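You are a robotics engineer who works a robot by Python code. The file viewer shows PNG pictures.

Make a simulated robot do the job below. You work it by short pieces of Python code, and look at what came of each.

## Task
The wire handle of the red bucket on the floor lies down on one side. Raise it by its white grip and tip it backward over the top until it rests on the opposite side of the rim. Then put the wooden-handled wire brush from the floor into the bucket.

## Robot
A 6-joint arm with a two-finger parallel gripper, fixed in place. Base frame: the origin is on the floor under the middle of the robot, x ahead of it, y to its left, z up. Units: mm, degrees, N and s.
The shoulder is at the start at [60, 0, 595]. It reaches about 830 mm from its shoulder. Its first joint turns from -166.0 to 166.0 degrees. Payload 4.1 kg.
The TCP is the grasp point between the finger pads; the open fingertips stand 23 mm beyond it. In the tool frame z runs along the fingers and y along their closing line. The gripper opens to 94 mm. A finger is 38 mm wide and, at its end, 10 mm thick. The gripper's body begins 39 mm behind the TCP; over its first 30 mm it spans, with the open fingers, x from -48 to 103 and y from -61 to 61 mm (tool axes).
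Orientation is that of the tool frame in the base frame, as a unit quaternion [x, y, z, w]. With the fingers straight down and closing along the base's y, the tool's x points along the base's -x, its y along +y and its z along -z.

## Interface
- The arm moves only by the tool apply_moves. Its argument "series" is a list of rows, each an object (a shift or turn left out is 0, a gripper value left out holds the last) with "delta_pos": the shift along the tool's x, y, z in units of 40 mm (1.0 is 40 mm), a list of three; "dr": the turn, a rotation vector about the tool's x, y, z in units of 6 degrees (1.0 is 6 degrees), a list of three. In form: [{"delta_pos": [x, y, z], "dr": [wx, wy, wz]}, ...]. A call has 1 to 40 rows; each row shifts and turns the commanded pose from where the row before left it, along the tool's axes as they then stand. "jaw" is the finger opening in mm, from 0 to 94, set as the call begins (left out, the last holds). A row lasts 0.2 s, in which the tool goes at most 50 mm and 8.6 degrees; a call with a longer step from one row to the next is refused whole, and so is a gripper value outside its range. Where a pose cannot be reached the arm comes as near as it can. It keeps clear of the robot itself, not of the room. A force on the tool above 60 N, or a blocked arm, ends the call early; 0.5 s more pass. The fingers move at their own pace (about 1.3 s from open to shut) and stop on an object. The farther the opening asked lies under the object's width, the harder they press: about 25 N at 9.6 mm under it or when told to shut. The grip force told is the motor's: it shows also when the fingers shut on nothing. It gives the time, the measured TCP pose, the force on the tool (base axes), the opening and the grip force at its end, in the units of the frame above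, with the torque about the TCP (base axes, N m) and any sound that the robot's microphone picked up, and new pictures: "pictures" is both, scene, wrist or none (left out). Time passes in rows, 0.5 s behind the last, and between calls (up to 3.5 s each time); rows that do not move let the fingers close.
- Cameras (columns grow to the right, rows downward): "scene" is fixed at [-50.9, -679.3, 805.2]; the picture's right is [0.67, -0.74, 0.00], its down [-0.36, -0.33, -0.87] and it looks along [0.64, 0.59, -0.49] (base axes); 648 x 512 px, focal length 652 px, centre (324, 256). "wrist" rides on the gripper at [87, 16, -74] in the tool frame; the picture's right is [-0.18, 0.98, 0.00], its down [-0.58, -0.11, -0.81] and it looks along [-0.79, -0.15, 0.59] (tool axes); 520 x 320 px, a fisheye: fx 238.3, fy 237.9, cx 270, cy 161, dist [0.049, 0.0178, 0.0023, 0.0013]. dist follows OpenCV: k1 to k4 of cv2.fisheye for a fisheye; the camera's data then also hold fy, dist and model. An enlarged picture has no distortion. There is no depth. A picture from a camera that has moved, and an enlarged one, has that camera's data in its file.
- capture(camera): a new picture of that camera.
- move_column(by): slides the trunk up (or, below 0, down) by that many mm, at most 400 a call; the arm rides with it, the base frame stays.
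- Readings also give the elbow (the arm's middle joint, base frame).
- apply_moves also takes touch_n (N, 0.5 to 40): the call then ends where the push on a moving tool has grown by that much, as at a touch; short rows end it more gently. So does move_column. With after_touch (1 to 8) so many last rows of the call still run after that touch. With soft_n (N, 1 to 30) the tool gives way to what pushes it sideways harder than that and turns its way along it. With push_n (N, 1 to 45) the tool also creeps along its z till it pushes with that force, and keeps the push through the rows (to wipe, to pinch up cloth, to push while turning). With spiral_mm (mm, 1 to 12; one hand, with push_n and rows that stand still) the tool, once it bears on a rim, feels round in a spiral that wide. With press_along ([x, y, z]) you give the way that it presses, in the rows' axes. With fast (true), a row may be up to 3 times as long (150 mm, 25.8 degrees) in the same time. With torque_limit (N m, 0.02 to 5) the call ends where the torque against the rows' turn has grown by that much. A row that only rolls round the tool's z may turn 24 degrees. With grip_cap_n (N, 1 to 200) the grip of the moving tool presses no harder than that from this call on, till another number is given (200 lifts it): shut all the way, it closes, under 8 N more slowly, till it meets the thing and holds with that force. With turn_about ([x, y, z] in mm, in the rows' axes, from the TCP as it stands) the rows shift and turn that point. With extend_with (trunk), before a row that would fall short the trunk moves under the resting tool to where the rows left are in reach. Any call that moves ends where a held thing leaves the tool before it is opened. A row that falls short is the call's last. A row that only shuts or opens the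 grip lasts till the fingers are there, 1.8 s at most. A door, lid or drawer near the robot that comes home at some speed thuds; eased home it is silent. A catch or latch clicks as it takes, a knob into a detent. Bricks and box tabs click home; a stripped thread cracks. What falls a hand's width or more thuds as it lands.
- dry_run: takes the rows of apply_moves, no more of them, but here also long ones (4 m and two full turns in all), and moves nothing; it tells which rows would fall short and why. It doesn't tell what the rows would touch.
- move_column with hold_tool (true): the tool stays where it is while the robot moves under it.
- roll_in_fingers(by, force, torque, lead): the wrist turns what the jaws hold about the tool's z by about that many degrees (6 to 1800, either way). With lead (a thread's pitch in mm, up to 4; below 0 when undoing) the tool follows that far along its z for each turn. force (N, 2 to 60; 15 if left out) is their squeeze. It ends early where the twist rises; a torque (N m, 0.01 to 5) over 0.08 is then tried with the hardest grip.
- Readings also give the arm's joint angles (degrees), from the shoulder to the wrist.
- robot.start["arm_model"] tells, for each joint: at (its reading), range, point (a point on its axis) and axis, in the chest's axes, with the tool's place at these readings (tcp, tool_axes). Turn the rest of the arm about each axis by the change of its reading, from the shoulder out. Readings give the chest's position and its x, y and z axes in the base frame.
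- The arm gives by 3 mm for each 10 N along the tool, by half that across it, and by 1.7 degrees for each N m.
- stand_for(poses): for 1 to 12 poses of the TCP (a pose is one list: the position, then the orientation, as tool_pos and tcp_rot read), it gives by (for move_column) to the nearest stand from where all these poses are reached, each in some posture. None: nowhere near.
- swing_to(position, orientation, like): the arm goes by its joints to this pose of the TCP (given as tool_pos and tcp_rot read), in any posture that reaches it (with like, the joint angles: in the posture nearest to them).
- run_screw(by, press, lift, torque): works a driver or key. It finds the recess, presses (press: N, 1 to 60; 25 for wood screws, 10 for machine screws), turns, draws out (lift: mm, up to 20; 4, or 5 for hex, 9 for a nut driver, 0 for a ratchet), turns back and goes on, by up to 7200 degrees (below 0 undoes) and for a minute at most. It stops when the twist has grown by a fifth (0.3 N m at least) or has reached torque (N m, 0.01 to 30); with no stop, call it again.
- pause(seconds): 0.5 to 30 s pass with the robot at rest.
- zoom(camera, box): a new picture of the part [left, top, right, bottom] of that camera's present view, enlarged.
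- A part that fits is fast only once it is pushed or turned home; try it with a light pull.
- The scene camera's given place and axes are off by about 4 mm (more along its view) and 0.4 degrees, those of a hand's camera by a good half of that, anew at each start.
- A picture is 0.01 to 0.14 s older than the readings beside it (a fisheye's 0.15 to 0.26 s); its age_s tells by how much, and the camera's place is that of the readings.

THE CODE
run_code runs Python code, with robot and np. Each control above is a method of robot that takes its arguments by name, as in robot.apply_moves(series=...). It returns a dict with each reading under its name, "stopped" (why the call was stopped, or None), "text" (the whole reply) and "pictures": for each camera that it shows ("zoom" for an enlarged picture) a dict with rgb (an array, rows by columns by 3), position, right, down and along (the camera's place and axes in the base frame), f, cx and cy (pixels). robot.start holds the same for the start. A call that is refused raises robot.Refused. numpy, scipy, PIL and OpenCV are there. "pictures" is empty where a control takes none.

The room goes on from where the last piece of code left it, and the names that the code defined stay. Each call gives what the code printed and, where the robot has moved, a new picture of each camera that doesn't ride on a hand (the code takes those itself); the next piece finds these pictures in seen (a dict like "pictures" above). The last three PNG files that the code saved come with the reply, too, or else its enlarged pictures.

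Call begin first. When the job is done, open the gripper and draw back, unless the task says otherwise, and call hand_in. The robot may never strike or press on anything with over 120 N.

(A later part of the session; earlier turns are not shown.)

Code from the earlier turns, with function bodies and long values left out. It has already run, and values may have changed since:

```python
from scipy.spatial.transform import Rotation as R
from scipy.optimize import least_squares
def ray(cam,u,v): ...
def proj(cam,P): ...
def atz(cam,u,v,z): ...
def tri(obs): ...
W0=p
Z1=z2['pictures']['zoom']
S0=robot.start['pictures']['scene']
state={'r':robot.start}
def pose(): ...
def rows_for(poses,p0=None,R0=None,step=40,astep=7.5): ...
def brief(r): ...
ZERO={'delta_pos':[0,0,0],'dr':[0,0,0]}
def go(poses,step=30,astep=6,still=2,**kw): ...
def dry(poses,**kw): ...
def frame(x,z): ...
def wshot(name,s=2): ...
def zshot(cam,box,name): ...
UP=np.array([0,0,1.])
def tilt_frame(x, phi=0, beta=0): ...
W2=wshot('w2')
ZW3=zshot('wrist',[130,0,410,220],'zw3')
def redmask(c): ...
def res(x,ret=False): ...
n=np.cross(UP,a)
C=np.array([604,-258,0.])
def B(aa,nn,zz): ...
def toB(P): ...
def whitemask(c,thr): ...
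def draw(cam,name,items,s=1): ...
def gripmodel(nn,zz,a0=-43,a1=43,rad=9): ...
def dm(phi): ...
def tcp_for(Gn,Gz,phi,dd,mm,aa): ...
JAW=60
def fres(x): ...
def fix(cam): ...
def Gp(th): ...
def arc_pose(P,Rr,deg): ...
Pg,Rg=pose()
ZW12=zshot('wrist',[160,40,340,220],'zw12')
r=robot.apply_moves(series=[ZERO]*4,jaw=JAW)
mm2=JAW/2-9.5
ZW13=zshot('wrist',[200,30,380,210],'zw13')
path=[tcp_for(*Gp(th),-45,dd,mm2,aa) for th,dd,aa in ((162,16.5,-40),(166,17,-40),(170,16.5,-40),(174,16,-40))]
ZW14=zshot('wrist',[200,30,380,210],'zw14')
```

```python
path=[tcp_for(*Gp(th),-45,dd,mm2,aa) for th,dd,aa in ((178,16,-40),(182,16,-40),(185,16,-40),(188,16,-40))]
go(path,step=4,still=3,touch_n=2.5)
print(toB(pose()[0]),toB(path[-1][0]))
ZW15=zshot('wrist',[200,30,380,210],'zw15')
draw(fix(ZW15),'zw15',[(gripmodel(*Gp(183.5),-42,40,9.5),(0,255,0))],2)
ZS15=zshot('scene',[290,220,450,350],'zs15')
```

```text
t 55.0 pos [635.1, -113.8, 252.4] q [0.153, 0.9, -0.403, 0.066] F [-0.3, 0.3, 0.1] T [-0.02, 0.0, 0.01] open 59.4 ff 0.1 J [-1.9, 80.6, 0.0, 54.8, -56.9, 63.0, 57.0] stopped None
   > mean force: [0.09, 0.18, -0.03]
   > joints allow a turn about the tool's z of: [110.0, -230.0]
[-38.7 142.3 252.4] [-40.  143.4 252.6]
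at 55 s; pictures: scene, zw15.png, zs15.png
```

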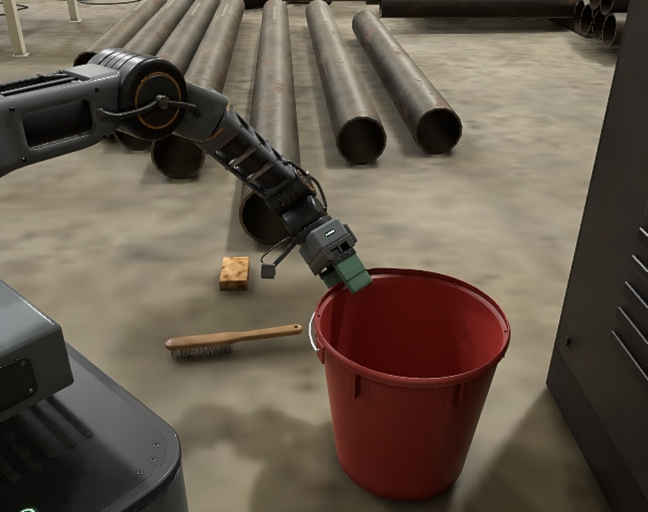

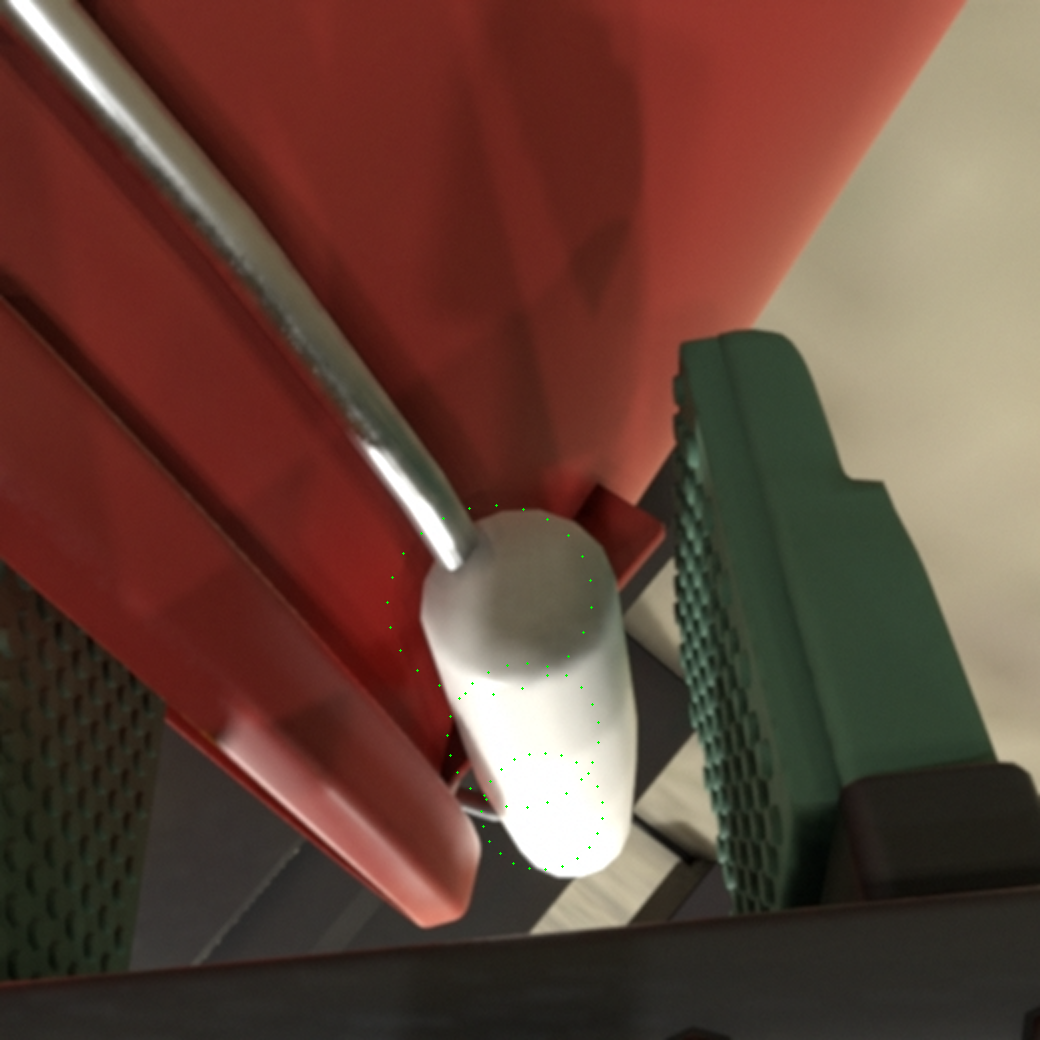

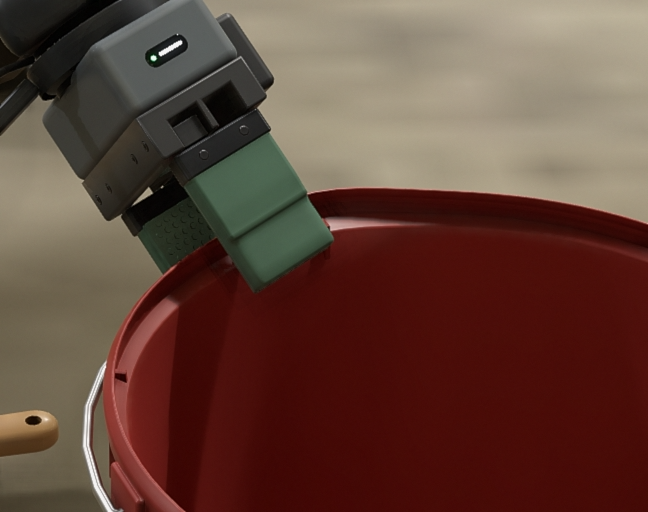

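```python
P,Rr=pose();dN,mN=dm(-45)
go([(P-60*dN,Rr)],step=6,still=1,touch_n=3)
P,Rr=pose()
go([(P+50*UP+20*n,Rr)],step=20,still=3)
W16=wshot('w16')
Bh=np.array([687.6,63.2,45]);Bt=atz(Z1,60,380,35)
b=Bh-Bt;b[2]=0;b/=np.linalg.norm(b);print(b*100)
tgt=(np.array([500,210,260.]),frame(-b,-UP-0.15*b))
dry([tgt]);go([tgt],still=3)
W17=wshot('w17')
```

```text
t 57.8 pos [654.9, -75.7, 294.3] q [0.153, 0.9, -0.403, 0.066] F [-0.8, 0.2, -0.3] T [0.0, 0.03, 0.0] open 59.4 ff 0.0 J [-5.4, 78.5, 0.0, 50.5, -52.8, 68.8, 53.0] stopped None
   > joints allow a turn about the tool's z of: [120.0, -220.0]
t 59.1 pos [663.3, -58.3, 344.4] q [0.153, 0.9, -0.403, 0.066] F [-0.3, -0.2, -1.0] T [-0.03, 0.03, -0.01] open 59.4 ff 0.1 J [-6.9, 73.7, 0.0, 50.6, -50.9, 72.6, 49.9] stopped None
   > mean force: [-0.18, 0.03, -0.13]
   > joints allow a turn about the tool's z of: [120.0, -220.0]
[ 75.  -66.1   0. ]
every row is in reach
t 62.0 pos [498.8, 209.7, 258.5] q [0.35, 0.934, 0.024, -0.069] F [1.9, -0.9, -0.3] T [-0.02, -0.01, 0.0] open 59.4 ff 0.0 J [-22.8, 58.9, 0.0, 88.8, 12.6, 36.8, 53.4] stopped None
   > mean force: [-0.14, 0.3, -0.6]
   > joints allow a turn about the tool's z of: [120.0, -220.0]
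at 62 s; pictures: scene, w16.png, w17.png
```

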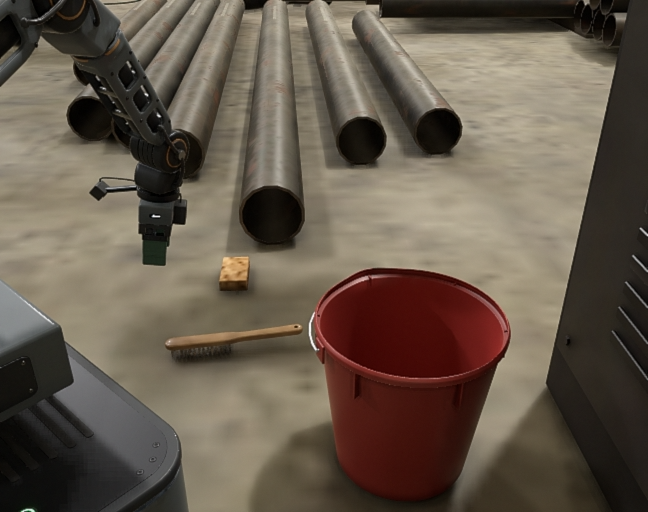

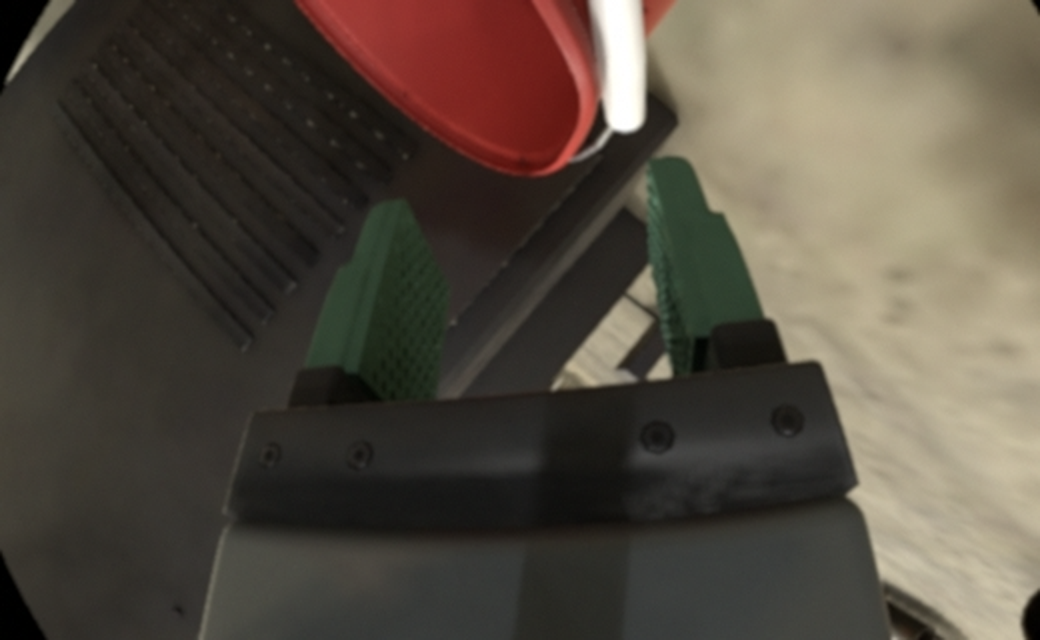

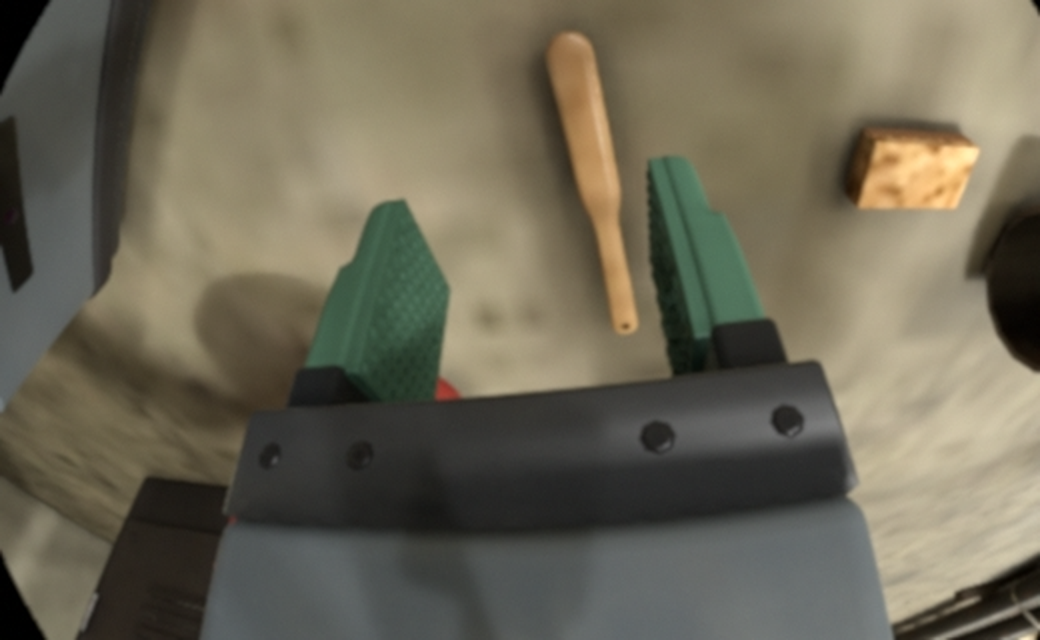

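```python
ZW17=zshot('wrist',[210,5,380,175],'zw17')
ZS17=zshot('scene',[155,290,315,400],'zs17')
print('hole',tri([(fix(W17),625/2,326/2),(fix(W0),729/2,94/2),(fix(W2),874/2,132/2)]))
print('hole+scene',tri([(fix(W17),625/2,326/2),(Z1,526,316)]))
print('tip',tri([(fix(W17),569/2,36/2),(Z1,58,378)]))
print('neck',tri([(fix(W17),602/2,205/2),(Z1,305,345)]))
```

```text
hole (array([700.4,  71.4,  41. ]), [0.8, 3.2, 3.6])
hole+scene (array([694.7,  76.2,  48. ]), [0.7, 0.7])
tip (array([496.1, 229.7,  39.1]), [3.5, 3.5])
neck (array([597.3, 151. ,  42.5]), [1.0, 1.0])
at 62 s; pictures: zw17.png, zs17.png
```

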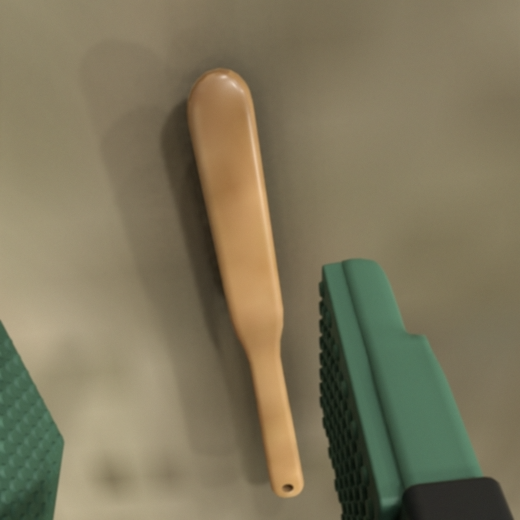

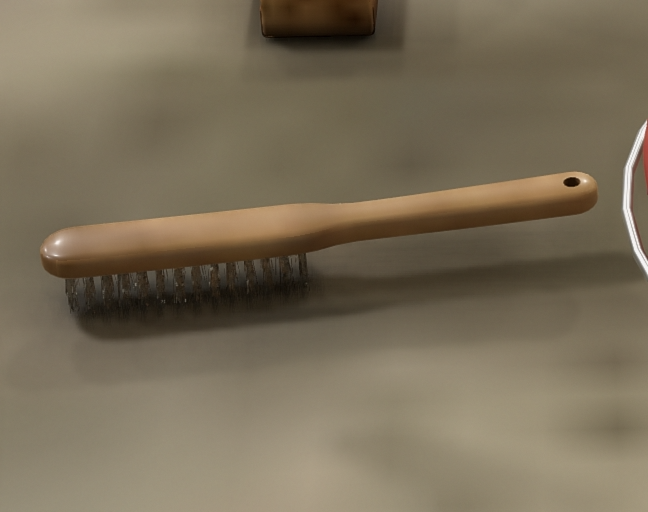

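```python
for zz in (3,10):
    X=toB(np.array([atz(fix(ZW3),u,v,zz) for u,v in [(197,150),(268,67),(340,150),(268,232),(217,95),(320,207)]]))
    f=least_squares(lambda x:np.hypot(X[:,0]-x[0],X[:,1]-x[1])-x[2],[0,0,90]);print(zz,f.x)
for zz in (36,42):
    print([atz(fix(ZW17),u,v,zz) for u,v in [(218,69),(188,110),(252,105),(233,325),(283,320),(288,487),(290,497)]])
print(atz(ZS17,72,310,0),atz(ZS17,310,293,0))
def box(x0,x1,y0,y1,z0,z1):
    return np.array([[x,y,z] for x in np.linspace(x0,x1,3) for y in np.linspace(y0,y1,3) for z in np.linspace(z0,z1,7)])
GP=np.vstack([box(-19,19,-42,42,-39,23),box(-48,40,-55,55,-110,-39),box(68,105,-3,36,-95,-50),box(40,90,0,30,-115,-70),box(-45,45,-55,55,-220,-110)])
RB=93
def clear(P):
    q=toB(P);r=np.hypot(q[:,0],q[:,1]);z=q[:,2]
    wall=RB+(128-RB)*np.clip(z,0,260)/260
    return np.where(z<270,wall-r,np.where(r<128,np.hypot(128-r,z-270),np.where(r<150,z-270,np.hypot(r-150,z-270)))).min()
def place(psi,al,gam,flip,s,r0=-84):
    u=np.array([np.cos(np.radians(psi)),np.sin(np.radians(psi)),0]);al_,g=np.radians([al,gam])
    bb=np.cos(al_)*u-np.sin(al_)*UP;dn=-np.sin(al_)*u-np.cos(al_)*UP
    low=C-r0*u+14*UP
    return low-s*bb,frame(bb if flip else -bb,np.sin(g)*bb+np.cos(g)*dn)
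for flip in (0,1):
  for gam in (0,10,20):
    for s_ in (195,215):
      out=[]
      for psi in (-25,20,65,110,155,-70,-115):
        P,Rr=place(psi,46,gam,flip,s_)
        out.append((psi,int(clear(P+Rr.apply(GP))),int(np.linalg.norm(P-177*Rr.apply([0,0,1])-[60,0,570]))))
      print(flip,gam,s_,out)
```

```text
3 [  4.2   2.2 102.4]
10 [  3.2   2.6 101.1]
[array([497.4, 229.9,  36. ]), array([497.1, 209.8,  36. ]), array([518.1, 229.2,  36. ]), array([585.6, 142. ,  36. ]), array([605.4, 162.4,  36. ]), array([706. ,  68.6,  36. ]), array([714.8,  62.1,  36. ])]
[array([496.6, 230.7,  42. ]), array([496.3, 211. ,  42. ]), array([516.8, 230. ,  42. ]), array([583.1, 144.5,  42. ]), array([602.5, 164.5,  42. ]), array([701.1,  72.5,  42. ]), array([709.7,  66.1,  42. ])]
[501.1 228.2   0. ] [587.9 152.9   0. ]
0 0 195 [(-25, -8, 738), (20, -8, 719), (65, -8, 673), (110, -8, 623), (155, -8, 602), (-70, -8, 720), (-115, -8, 674)]
0 0 215 [(-25, 7, 720), (20, 7, 704), (65, 7, 665), (110, 7, 625), (155, 7, 607), (-70, 7, 704), (-115, 7, 666)]
0 10 195 [(-25, 14, 709), (20, 14, 695), (65, 14, 662), (110, 14, 628), (155, 14, 613), (-70, 14, 696), (-115, 14, 663)]
0 10 215 [(-25, 2, 690), (20, 2, 680), (65, 2, 655), (110, 2, 630), (155, 2, 619), (-70, 2, 681), (-115, 2, 656)]
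0 20 195 [(-25, -3, 678), (20, -3, 671), (65, -3, 654), (110, -3, 637), (155, -3, 630), (-70, -3, 671), (-115, -3, 655)]
0 20 215 [(-25, -14, 660), (20, -14, 657), (65, -14, 649), (110, -14, 640), (155, -14, 637), (-70, -14, 657), (-115, -14, 649)]
1 0 195 [(-25, -8, 738), (20, -8, 719), (65, -8, 673), (110, -8, 623), (155, -8, 602), (-70, -8, 720), (-115, -8, 674)]
1 0 215 [(-25, 7, 720), (20, 7, 704), (65, 7, 665), (110, 7, 625), (155, 7, 607), (-70, 7, 704), (-115, 7, 666)]
1 10 195 [(-25, 19, 709), (20, 19, 695), (65, 19, 662), (110, 19, 628), (155, 19, 613), (-70, 19, 696), (-115, 19, 663)]
1 10 215 [(-25, 11, 690), (20, 11, 680), (65, 11, 655), (110, 11, 630), (155, 11, 619), (-70, 11, 681), (-115, 11, 656)]
1 20 195 [(-25, 22, 678), (20, 22, 671), (65, 22, 654), (110, 22, 637), (155, 22, 630), (-70, 22, 671), (-115, 22, 655)]
1 20 215 [(-25, 12, 660), (20, 12, 657), (65, 12, 649), (110, 12, 640), (155, 12, 637), (-70, 12, 657), (-115, 12, 649)]
at 62 s; pictures: none, as the robot has not moved
```

```python
RB=100
C0=C.copy()
tip=np.array([497,229.5,34.]);end=np.array([709.5,66,34.]);L=np.linalg.norm(end-tip);b=(end-tip)/L;print(L,b*100)
def brushpts(psi,al,r0):
    u=np.array([np.cos(np.radians(psi)),np.sin(np.radians(psi)),0]);al_=np.radians(al)
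    bb=np.cos(al_)*u-np.sin(al_)*UP;dn=-np.sin(al_)*u-np.cos(al_)*UP;sd=np.cross(bb,dn)
    low=C-r0*u+14*UP
    return np.array([low-s*bb+h*dn+w*sd for s,h,w in ((L,8,0),(L-8,34,12),(L-8,34,-12),(L-10,8,14))])
for al in (42,44,46,48):
  for gam in (8,12,15):
    for s_ in (190,200):
        P,Rr=place(135,al,gam,0,s_,-90)
        print(al,gam,s_,int(clear(P+Rr.apply(GP))),int(np.linalg.norm(P-177*Rr.apply([0,0,1])-[60,0,570])),int(clear(brushpts(135,al,-90))),end=' | ')
  print()
gam=12;s_=195
Rgr=frame(-b,np.sin(np.radians(gam))*b-np.cos(np.radians(gam))*UP);Pgr=end-s_*b
print(Pgr,np.linalg.norm(Pgr-177*Rgr.apply([0,0,1])-[60,0,570]))
dry([(Pgr+90*UP,Rgr),(Pgr,Rgr)])
go([(Pgr+75*UP,Rgr)],still=3,jaw=60)
ZW18=zshot('wrist',[180,0,380,200],'zw18')
t=np.linspace(0,L,30);sd=np.cross(UP,b)
draw(fix(ZW18),'zw18',[(np.array([tip+x*b+8*UP for x in t]),(0,255,0)),(np.array([Pgr+8*UP+y*sd for y in range(-30,31,5)]),(0,0,255))],2)
```

```text
268.1203088167698 [ 79.3 -61.    0. ]
42 8 190 9 624 -9 | 42 8 200 3 627 -9 | 42 12 190 2 630 -9 | 42 12 200 -3 633 -9 | 42 15 190 -2 635 -9 | 42 15 200 -8 638 -9 | 
44 8 190 14 616 -2 | 44 8 200 12 618 -2 | 44 12 190 11 621 -2 | 44 12 200 5 624 -2 | 44 15 190 6 626 -2 | 44 15 200 0 629 -2 | 
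46 8 190 8 607 3 | 46 8 200 15 610 3 | 46 12 190 17 612 3 | 46 12 200 13 615 3 | 46 15 190 14 617 3 | 46 15 200 8 619 3 | 
48 8 190 0 599 9 | 48 8 200 7 601 9 | 48 12 190 10 604 9 | 48 12 200 19 606 9 | 48 15 190 19 608 9 | 48 15 200 17 610 9 | 
[555.  184.9  34. ] 625.798802913394
every row is in reach
t 63.9 pos [554.7, 184.7, 109.9] q [0.321, 0.942, -0.034, 0.097] F [-0.4, 0.8, -0.6] T [0.01, 0.04, 0.0] open 59.4 ff 0.1 J [-23.9, 85.0, 0.0, 65.8, -24.5, 25.5, 83.3] stopped None
   > mean force: [0.4, 0.04, -0.27]
   > joints allow a turn about the tool's z of: [90.0, -250.0]
at 64 s; pictures: scene, zw18.png
```

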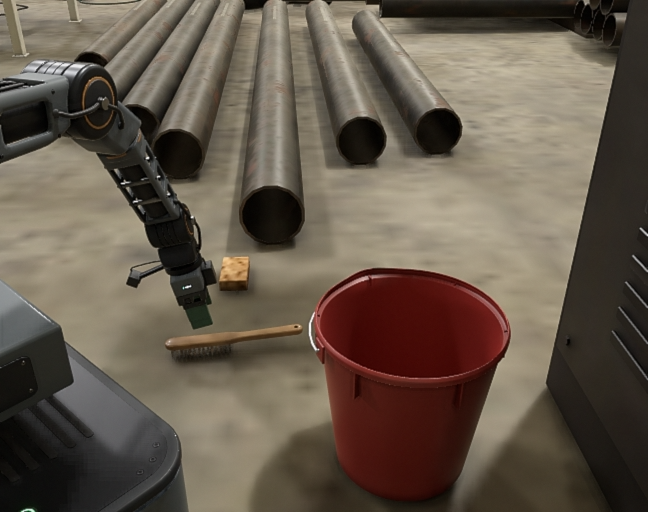

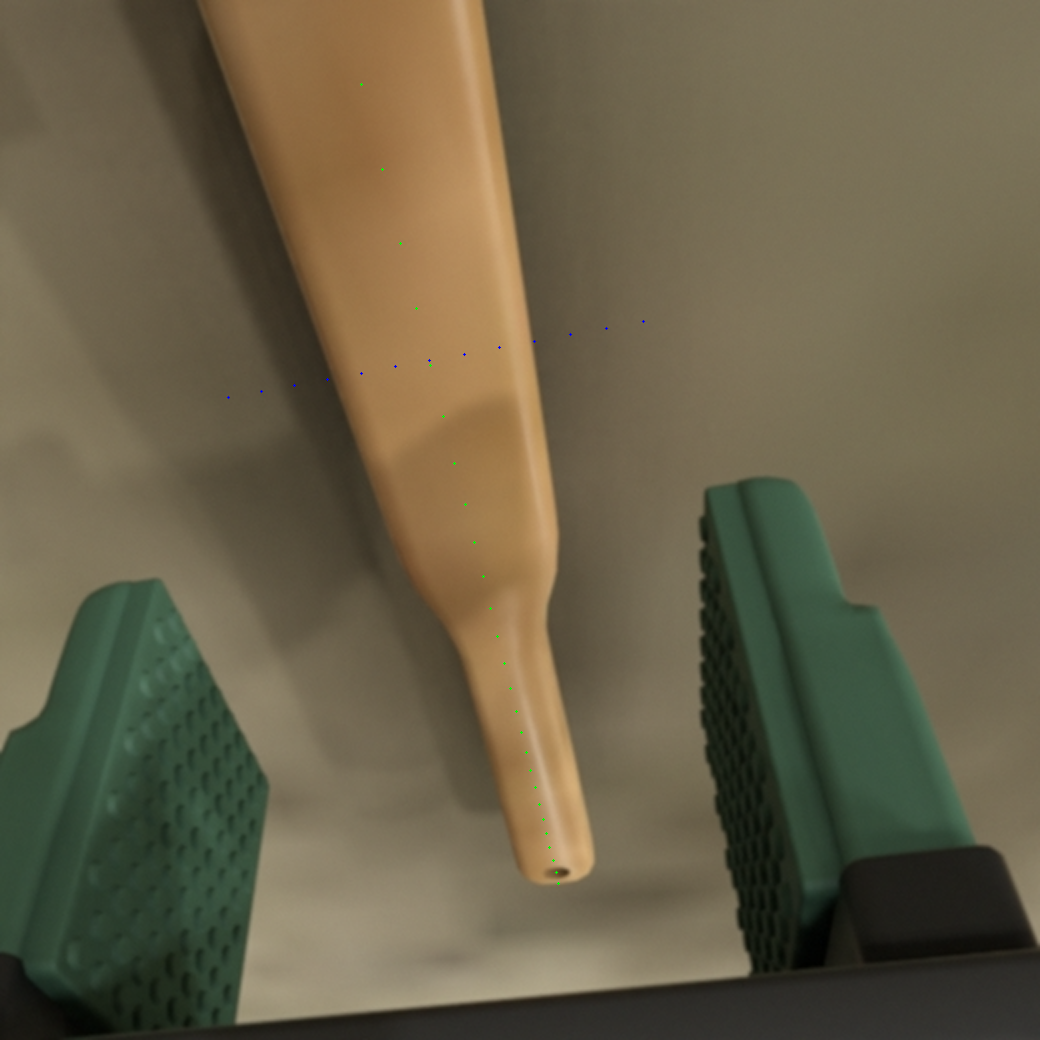

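```python
go([(Pgr+2*UP,Rgr)],step=8,still=2,touch_n=4)
r=robot.apply_moves(series=[ZERO]*4,jaw=38,grip_cap_n=30);state['r']=r;brief(r)
r=robot.apply_moves(series=[ZERO]*8,jaw=0,grip_cap_n=30);state['r']=r;brief(r)
Pgrip,Rgrip=pose()
W19=wshot('w19')
ZS19=zshot('scene',[130,270,320,400],'zs19')
```

```text
t 67.4 pos [555.7, 183.9, 36.2] q [0.32, 0.942, -0.032, 0.101] F [0.0, -0.2, -0.2] T [-0.02, 0.02, 0.0] open 59.4 ff 0.1 J [-24.0, 100.7, 0.0, 47.3, -23.0, 27.9, 81.6] stopped None
   > mean force: [-0.13, -0.18, 0.31]
   > joints allow a turn about the tool's z of: [90.0, -250.0]
t 69.0 pos [556.1, 185.3, 36.0] q [0.32, 0.942, -0.032, 0.101] F [0.2, -0.7, 0.5] T [-0.02, 0.02, -0.01] open 37.6 ff 0.0 J [-23.9, 100.8, 0.0, 47.1, -22.9, 28.0, 81.4] stopped None
   > mean force: [-0.08, 0.0, 0.27]
   > joints allow a turn about the tool's z of: [90.0, -250.0]
t 71.2 pos [556.1, 185.3, 35.9] q [0.32, 0.942, -0.032, 0.101] F [-0.6, -0.3, -0.6] T [0.0, -0.01, 0.01] open 29.3 ff 24.4 J [-23.9, 100.8, 0.0, 47.1, -22.9, 28.0, 81.4] stopped None
   > mean force: [0.24, -0.05, 0.26]
   > joints allow a turn about the tool's z of: [90.0, -250.0]
at 71 s; pictures: scene, w19.png, zs19.png
```

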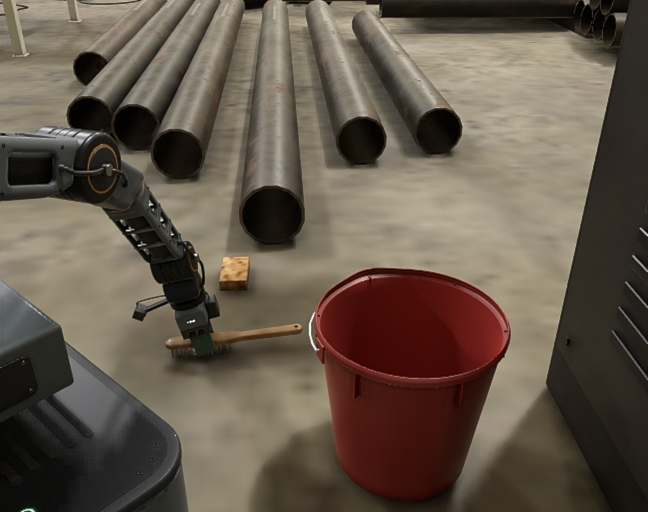

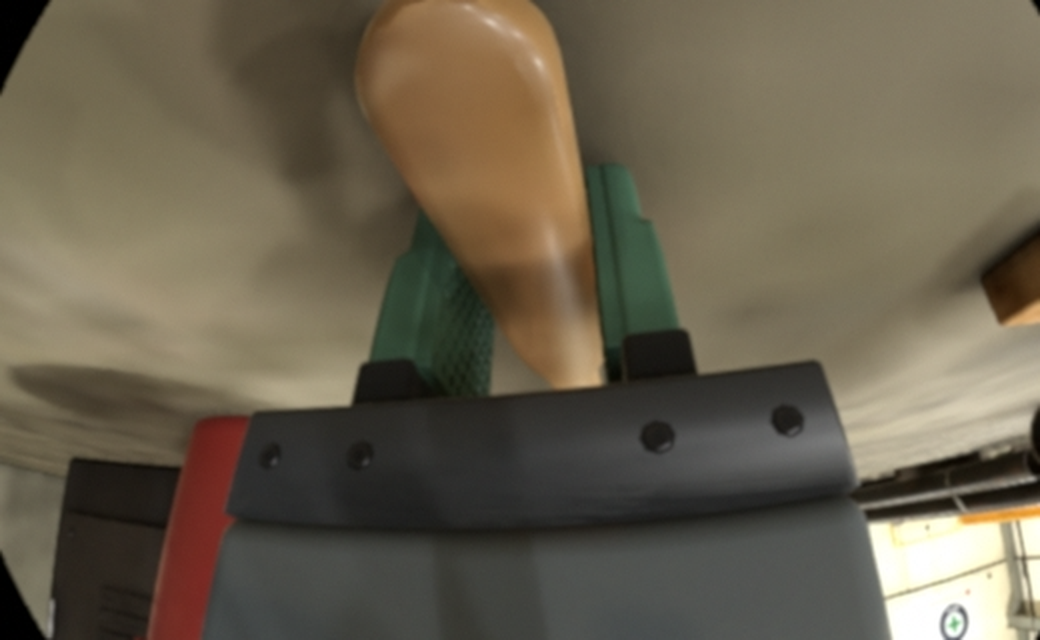

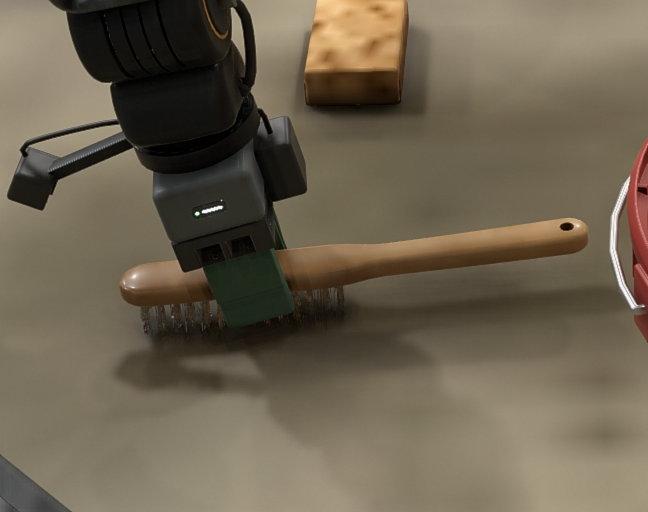

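```python
go([(Pgrip+40*UP,Rgrip)],step=8,still=2)
go([(Pgrip+[0,0,440],Rgrip)],step=30,still=3)
W20=wshot('w20',1)
AM=robot.start['arm_model']
def fk(q,chest):
    Rt=R.identity();tt=np.zeros(3);pts=[]
    for i in range(7):
        ax=np.array(AM['axis'][i],float)
        pt=np.array(AM['point'][i]);pts.append(Rt.apply(pt)+tt+chest)
        if i==2: continue
        Q=R.from_rotvec(ax/np.linalg.norm(ax)*np.radians(q[i]-AM['at'][i]))
        tt=Rt.apply(pt-Q.apply(pt))+tt;Rt=Rt*Q
    return Rt.apply(AM['tcp'])+tt+chest,Rt*R.from_matrix(np.array(AM['tool_axes']).T),np.array(pts)
def ik(P,Rr,q0,chest):
    def f(q):
        p,r,_=fk(q,chest);return np.r_[p-P,200*(r.inv()*Rr).as_rotvec(),q[2]]
    s=least_squares(f,q0);return s.x,np.linalg.norm(s.fun)
chest=np.array(state['r']['chest position']);q=np.array(state['r']['joint angles'])
print(fk(q,chest)[0],chest)
for psi in (90,110,135,155,180,200):
    for dz in (0,150,290):
        P,Rr=place(psi,47,12,0,195,-90)
        x,e=ik(P+dz*UP,Rr,[25,70,0,60,0,30,-160],chest);print(psi,dz,x,round(e,1),end=' | ')
    print()
```

```text
t 72.7 pos [555.4, 182.7, 76.1] q [0.32, 0.942, -0.032, 0.101] F [0.0, -0.1, -0.9] T [0.04, 0.01, -0.02] open 29.3 ff 25.1 J [-23.9, 91.5, 0.0, 59.0, -24.9, 25.7, 83.6] stopped None
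   > mean force: [-0.03, -0.13, -1.08]
   > joints allow a turn about the tool's z of: [90.0, -250.0]
t 76.2 pos [554.4, 186.9, 474.7] q [0.32, 0.942, -0.032, 0.1] F [0.4, 0.1, -1.8] T [0.02, 0.04, 0.0] open 29.3 ff 25.1 J [-24.2, 35.2, 0.0, 88.2, -13.5, 51.5, 69.8] stopped None
   > mean force: [0.29, 0.01, -0.55]
   > joints allow a turn about the tool's z of: [100.0, -240.0]
[554.8 186.  475.5] [ -0.5  -1.1 569.6]
90 0 [ 20.   95.6  -0.   37.  -48.9  45.7 -75.3] 0.0 | 90 150 [ 20.   68.8   0.   63.  -48.3  46.2 -76.2] 0.0 | 90 290 [ 20.   52.7   0.   67.5 -41.5  54.4 -86.7] 0.0 | 
110 0 [ 21.   90.7  -0.   47.8 -58.9  30.3 -81.7] 0.0 | 110 150 [ 21.   65.6  -0.   69.6 -54.5  32.1 -86.9] 0.0 | 110 290 [  21.1   49.3   -0.    73.9  -42.1   40.2 -102.2] 0.0 | 
135 0 [ 23.2  87.6   0.   54.9 -70.2  13.1 -92.2] 0.0 | 135 150 [  23.2   63.3   -0.    74.7  -54.5   15.2 -108.3] 0.0 | 135 290 [  23.2   46.7   -0.    78.8  -30.7   24.6 -133.5] 0.0 | 
155 0 [  25.3   86.9   -0.    56.5    5.7    1.6 -186. ] 0.0 | 155 150 [  25.3   62.7   -0.    76.     1.5    6.3 -181.7] 0.0 | 155 290 [  25.3   46.    -0.    80.     0.5   19.  -180.7] 0.0 | 
180 0 [  27.9   88.     0.    53.8   68.2   16.8 -270.8] 0.0 | 180 150 [  27.9   63.6    0.    74.    56.4   18.8 -258.4] 0.0 | 180 290 [  27.9   47.1    0.    78.    35.3   27.6 -235.5] 0.0 | 
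200 0 [  29.5   90.7    0.    47.6   58.7   30.7 -278.5] 0.0 | 200 150 [  29.5   65.7    0.    69.5   54.4   32.4 -273.5] 0.0 | 200 290 [  29.5   49.4   -0.    73.7   42.1   40.6 -258.3] 0.0 |
at 76 s; pictures: scene, w20.png
```

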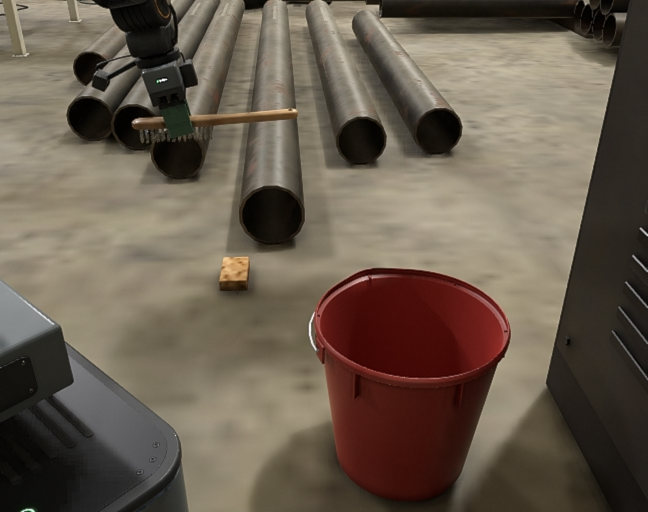

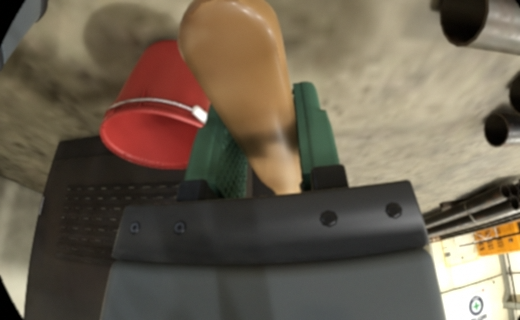

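```python
C=np.array([603,-256,0.])
PSI=203
Pf,Rf=place(PSI,47,12,0,195,-88)
def bpose(psi,al):
    return place(psi,al,12,0,195,-88)[1]
path=[(np.array([570,60,490.]),bpose(-80,8)),(np.array([590,-90,490.]),bpose(-120,20)),(np.array([630,-190,485.]),bpose(-145,36)),(Pf+320*UP,Rf)]
dry(path+[(Pf,Rf)])
go(path,step=25,astep=5,still=3)
W21=wshot('w21')
```

```text
every row is in reach
t 82.5 pos [645.2, -237.6, 478.2] q [0.935, 0.19, 0.294, -0.057] F [-0.4, -0.1, -0.8] T [0.0, 0.02, -0.02] open 29.3 ff 24.5 J [29.3, 46.8, 0.0, 72.4, 39.4, 44.8, 103.1] stopped None
   > mean force: [0.01, -0.34, -1.24]
   > joints allow a turn about the tool's z of: [70.0, -270.0]
at 83 s; pictures: scene, w21.png
```

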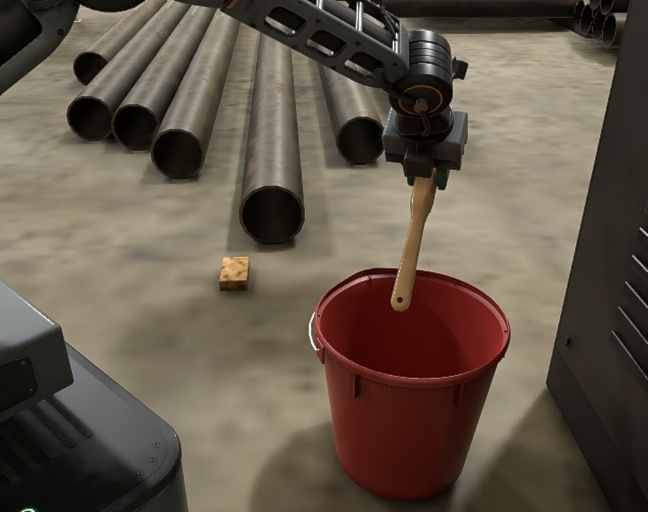

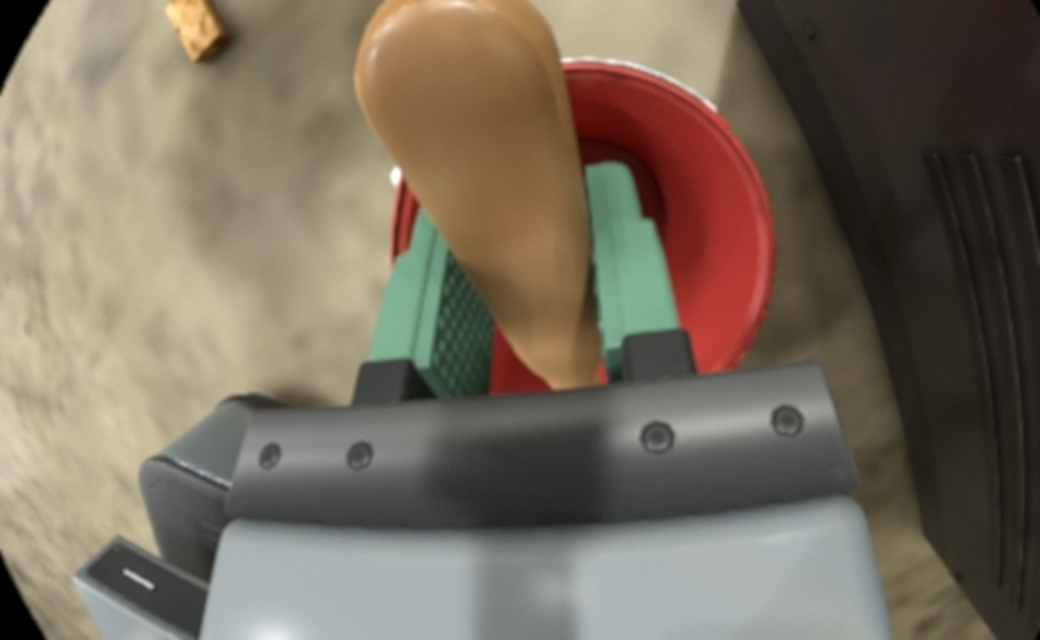

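```python
P,Rr=pose()
hole_t=Rgrip.inv().apply(np.array([701,72.5,42.])-Pgrip);end_t=Rgrip.inv().apply(end-Pgrip)
print(proj(S0,P+Rr.apply(hole_t)),toB(P+Rr.apply(end_t)))
u=np.array([np.cos(np.radians(PSI)),np.sin(np.radians(PSI)),0])
go([(Pf+170*UP+4*u,Rf)],step=10,still=2,touch_n=3)
go([(Pf+70*UP+4*u,Rf)],step=8,still=3,touch_n=3)
W22=wshot('w22')
ZS22=zshot('scene',[290,180,550,420],'zs22')
```

```text
[[402.5 303.3]] [-55.2 -64.8 334.8]
t 89.1 pos [640.8, -239.5, 325.9] q [0.934, 0.188, 0.297, -0.059] F [-0.8, 0.3, -0.7] T [0.01, -0.02, 0.01] open 29.3 ff 24.9 J [29.8, 62.8, 0.0, 71.4, 53.5, 34.7, 85.2] stopped None
   > mean force: [0.42, -0.08, -1.37]
   > joints allow a turn about the tool's z of: [80.0, -250.0]
t 93.8 pos [639.3, -240.0, 227.7] q [0.934, 0.19, 0.295, -0.062] F [0.4, -0.3, -0.8] T [0.04, -0.01, 0.01] open 29.3 ff 25.1 J [30.1, 77.4, 0.0, 61.5, 58.8, 32.7, 78.2] stopped None
   > mean force: [0.06, -0.33, -1.52]
   > joints allow a turn about the tool's z of: [90.0, -250.0]
at 94 s; pictures: scene, w22.png, zs22.png
```

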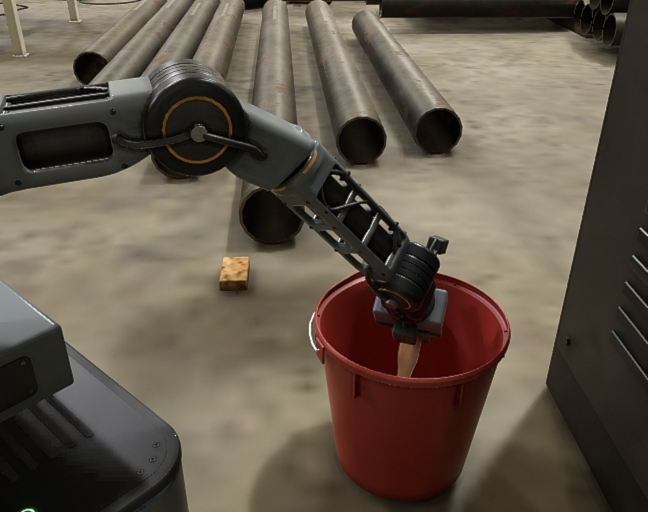

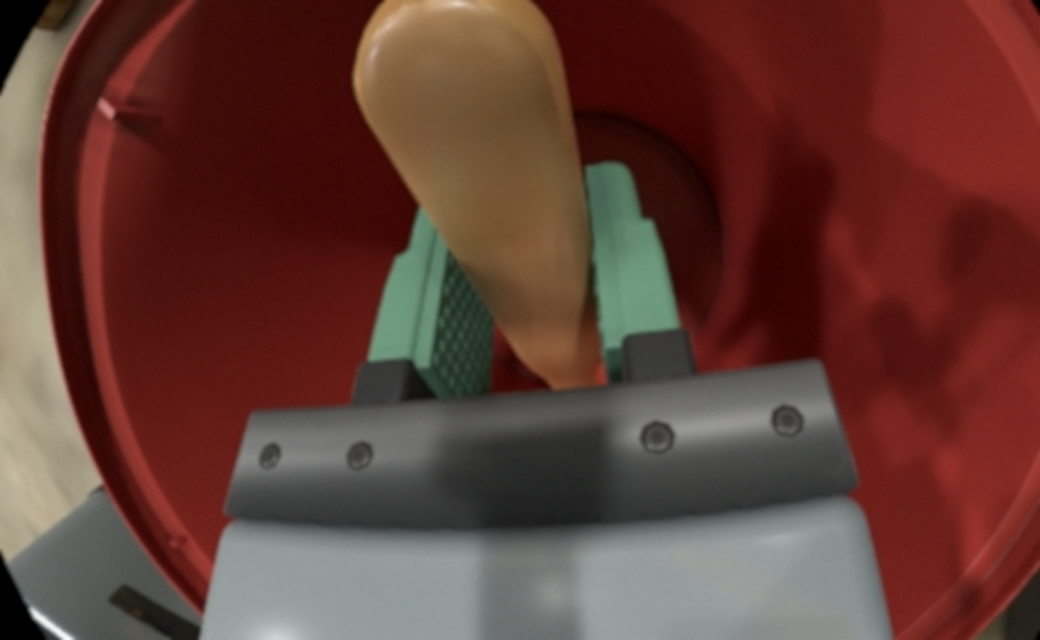

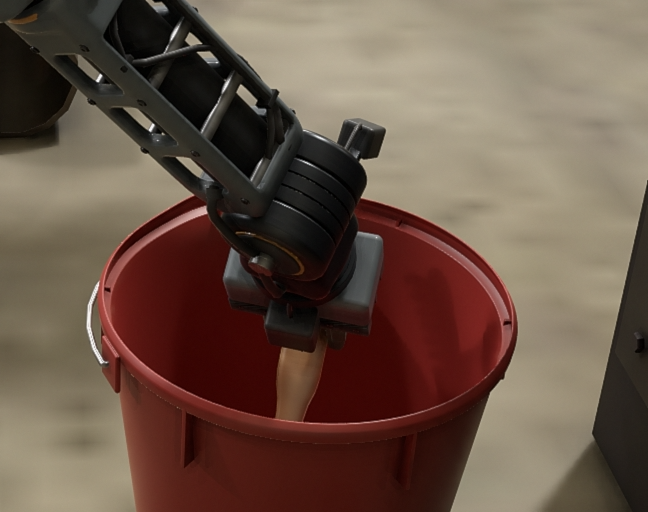

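```python
go([(Pf+15*UP+1*u,Rf)],step=5,still=3,touch_n=2.5)
if state['r']['stopped'] is None:
    go([(Pf-8*UP,Rf)],step=1.5,still=3,touch_n=1.5)
P,Rr=pose();print(toB(P+Rr.apply(end_t)),P-Pf)
r=robot.pause(seconds=1);state['r']=r;brief(r)
W23=wshot('w23')
ZS23=zshot('scene',[290,180,550,420],'zs23')
```

```text
t 97.0 pos [644.4, -238.5, 171.0] q [0.935, 0.19, 0.292, -0.06] F [0.2, -0.3, -1.6] T [-0.02, -0.01, -0.03] open 29.3 ff 25.1 J [29.6, 88.1, 0.0, 50.0, 57.1, 32.7, 80.4] stopped None
   > mean force: [0.06, -0.1, -1.28]
   > joints allow a turn about the tool's z of: [90.0, -250.0]
t 100.8 pos [644.3, -240.0, 151.1] q [0.934, 0.193, 0.295, -0.061] F [-1.4, -0.1, -0.9] T [0.0, 0.01, -0.05] open 29.3 ff 25.2 J [29.6, 92.4, 0.0, 45.2, 57.1, 32.9, 80.3] stopped stopped in row 16: the force on the tool changed by as much as was asked; the commanded pose now lies on the row's line, as far along as the tool got
   > joints allow a turn about the tool's z of: [90.0, -250.0]
   > stopped in row 16: the force on the tool changed by as much as was asked; the commanded pose now lies on the row's line, as far along as the tool got
[-54.3 -67.1   7.2] [-0.1 -1.6 -5.5]
t 101.8 pos [644.2, -240.1, 151.1] q [0.934, 0.193, 0.295, -0.061] F [-0.1, 0.1, -0.4] T [0.0, -0.01, -0.01] open 29.3 ff 24.4 J [29.6, 92.4, 0.0, 45.2, 57.2, 33.0, 80.4] stopped None
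   > mean force: [0.15, -0.11, -1.19]
at 102 s; pictures: scene, w23.png, zs23.png
```

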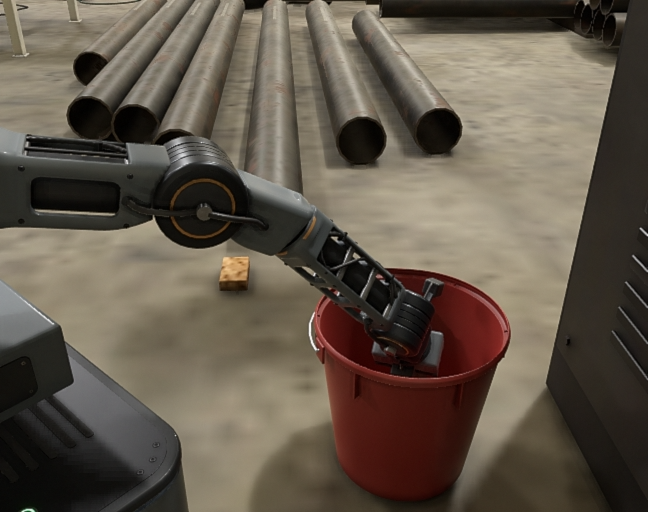

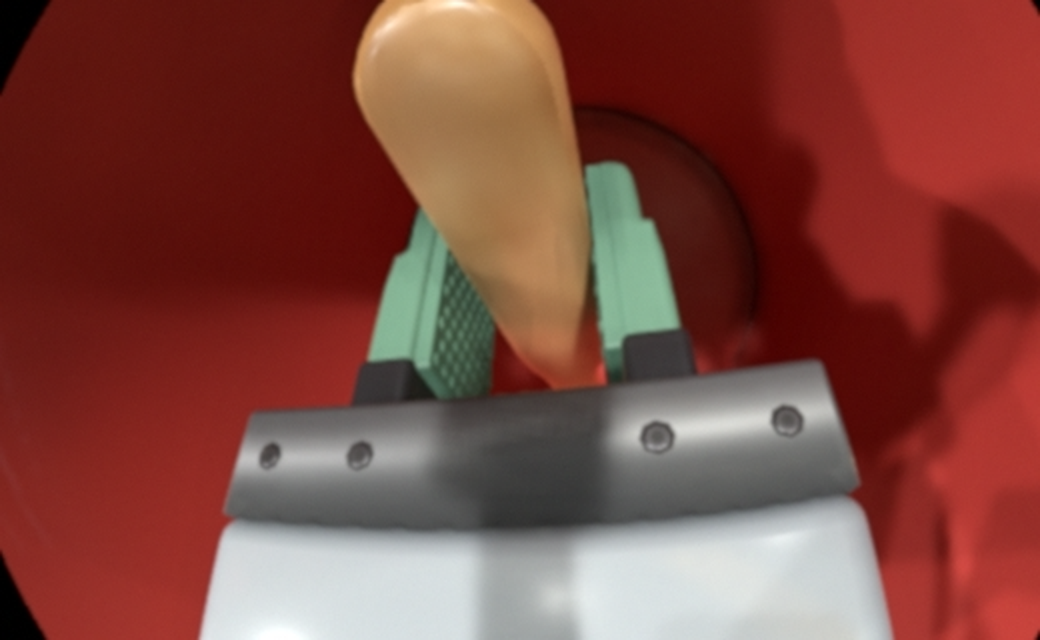

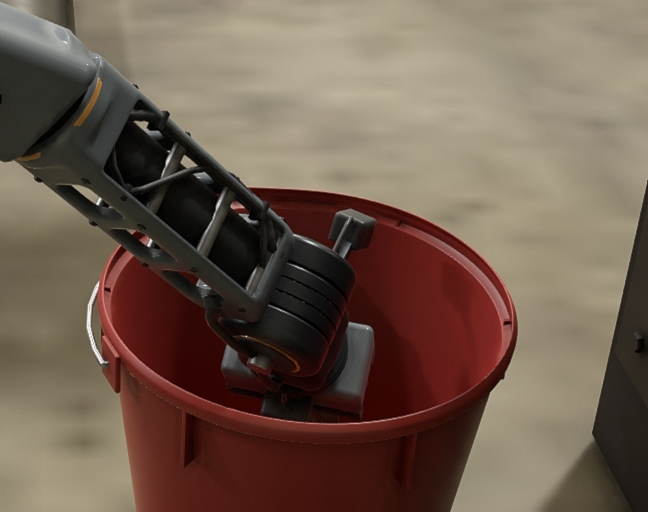

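```python
P,Rr=pose()
go([(P-3*UP,Rr)],step=1,still=6)
r=robot.pause(seconds=1.5);state['r']=r;brief(r)
P,Rr=pose();print(toB(P+Rr.apply(end_t)))
W24=wshot('w24')
```

```text
t 103.6 pos [643.9, -239.3, 149.9] q [0.936, 0.193, 0.29, -0.058] F [1.2, 1.5, 3.7] T [-0.17, 0.36, -0.03] open 29.3 ff 25.0 J [29.5, 92.8, 0.0, 44.4, 55.5, 32.9, 82.0] stopped None
   > mean force: [1.45, 1.0, 3.61]
   > joints allow a turn about the tool's z of: [90.0, -250.0]
t 105.1 pos [643.9, -239.3, 149.9] q [0.936, 0.193, 0.29, -0.058] F [1.4, -0.4, 3.7] T [-0.12, 0.36, -0.02] open 29.3 ff 24.6 J [29.5, 92.8, 0.0, 44.4, 55.5, 32.9, 82.0] stopped None
   > mean force: [0.98, 0.46, 3.51]
[-55.9 -68.1   7.5]
at 105 s; pictures: scene, w24.png
```

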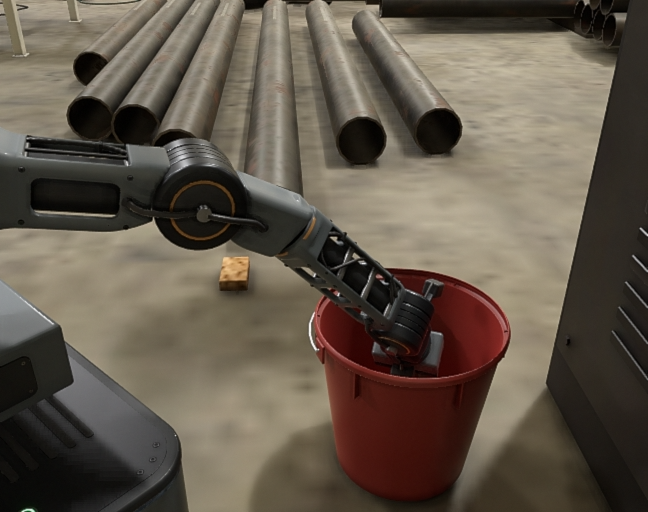

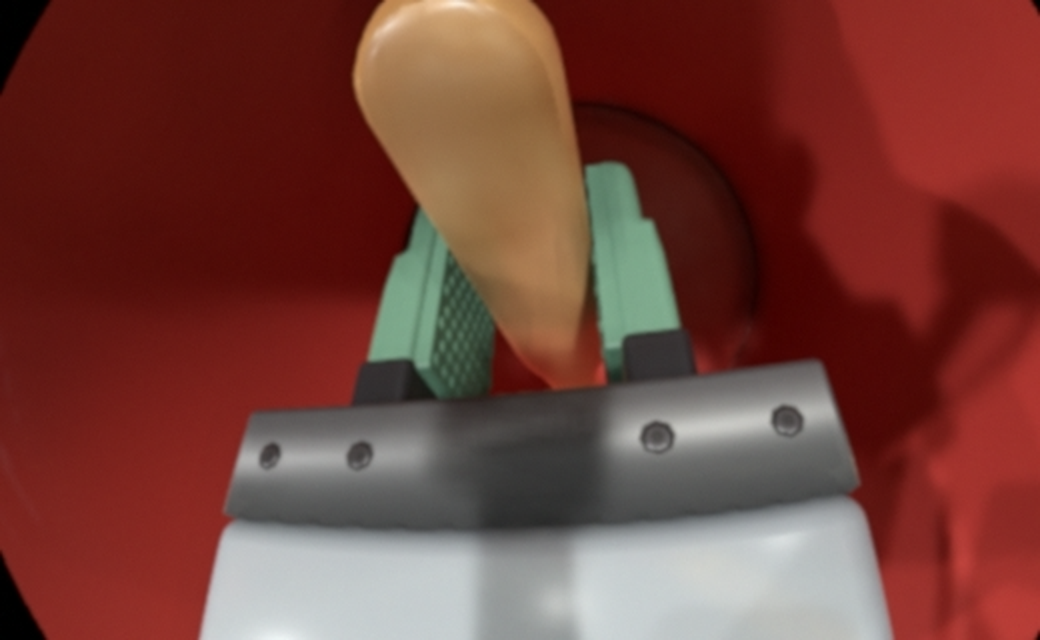

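```python
P,Rr=pose()
go([(P+1.5*UP,Rr)],step=1,still=3)
r=robot.apply_moves(series=[ZERO]*5,jaw=34);state['r']=r;brief(r)
r=robot.apply_moves(series=[ZERO]*5,jaw=56);state['r']=r;brief(r)
W25=wshot('w25')
```

```text
t 106.2 pos [643.3, -238.7, 150.9] q [0.935, 0.192, 0.292, -0.058] F [1.4, -0.3, 1.8] T [-0.2, 0.25, 0.03] open 29.3 ff 25.0 J [29.6, 92.6, 0.0, 44.9, 56.2, 32.9, 81.2] stopped None
   > mean force: [0.43, 0.28, 1.46]
   > joints allow a turn about the tool's z of: [90.0, -250.0]
t 108.4 pos [644.6, -239.3, 150.8] q [0.934, 0.192, 0.296, -0.06] F [0.3, 1.1, -1.0] T [0.0, 0.0, 0.01] open 33.7 ff 0.0 J [29.7, 92.8, 0.0, 44.6, 56.9, 33.2, 80.6] stopped None
   > mean force: [0.03, -0.16, 0.54]
   > joints allow a turn about the tool's z of: [90.0, -250.0]
t 110.2 pos [644.6, -239.3, 150.6] q [0.934, 0.192, 0.296, -0.06] F [-0.3, 0.2, -0.1] T [0.03, 0.01, 0.05] open 55.7 ff 0.0 J [29.7, 92.8, 0.0, 44.6, 56.9, 33.2, 80.6] stopped None
   > mean force: [-0.07, -0.05, -0.07]
   > joints allow a turn about the tool's z of: [90.0, -250.0]
at 110 s; pictures: scene, w25.png
```

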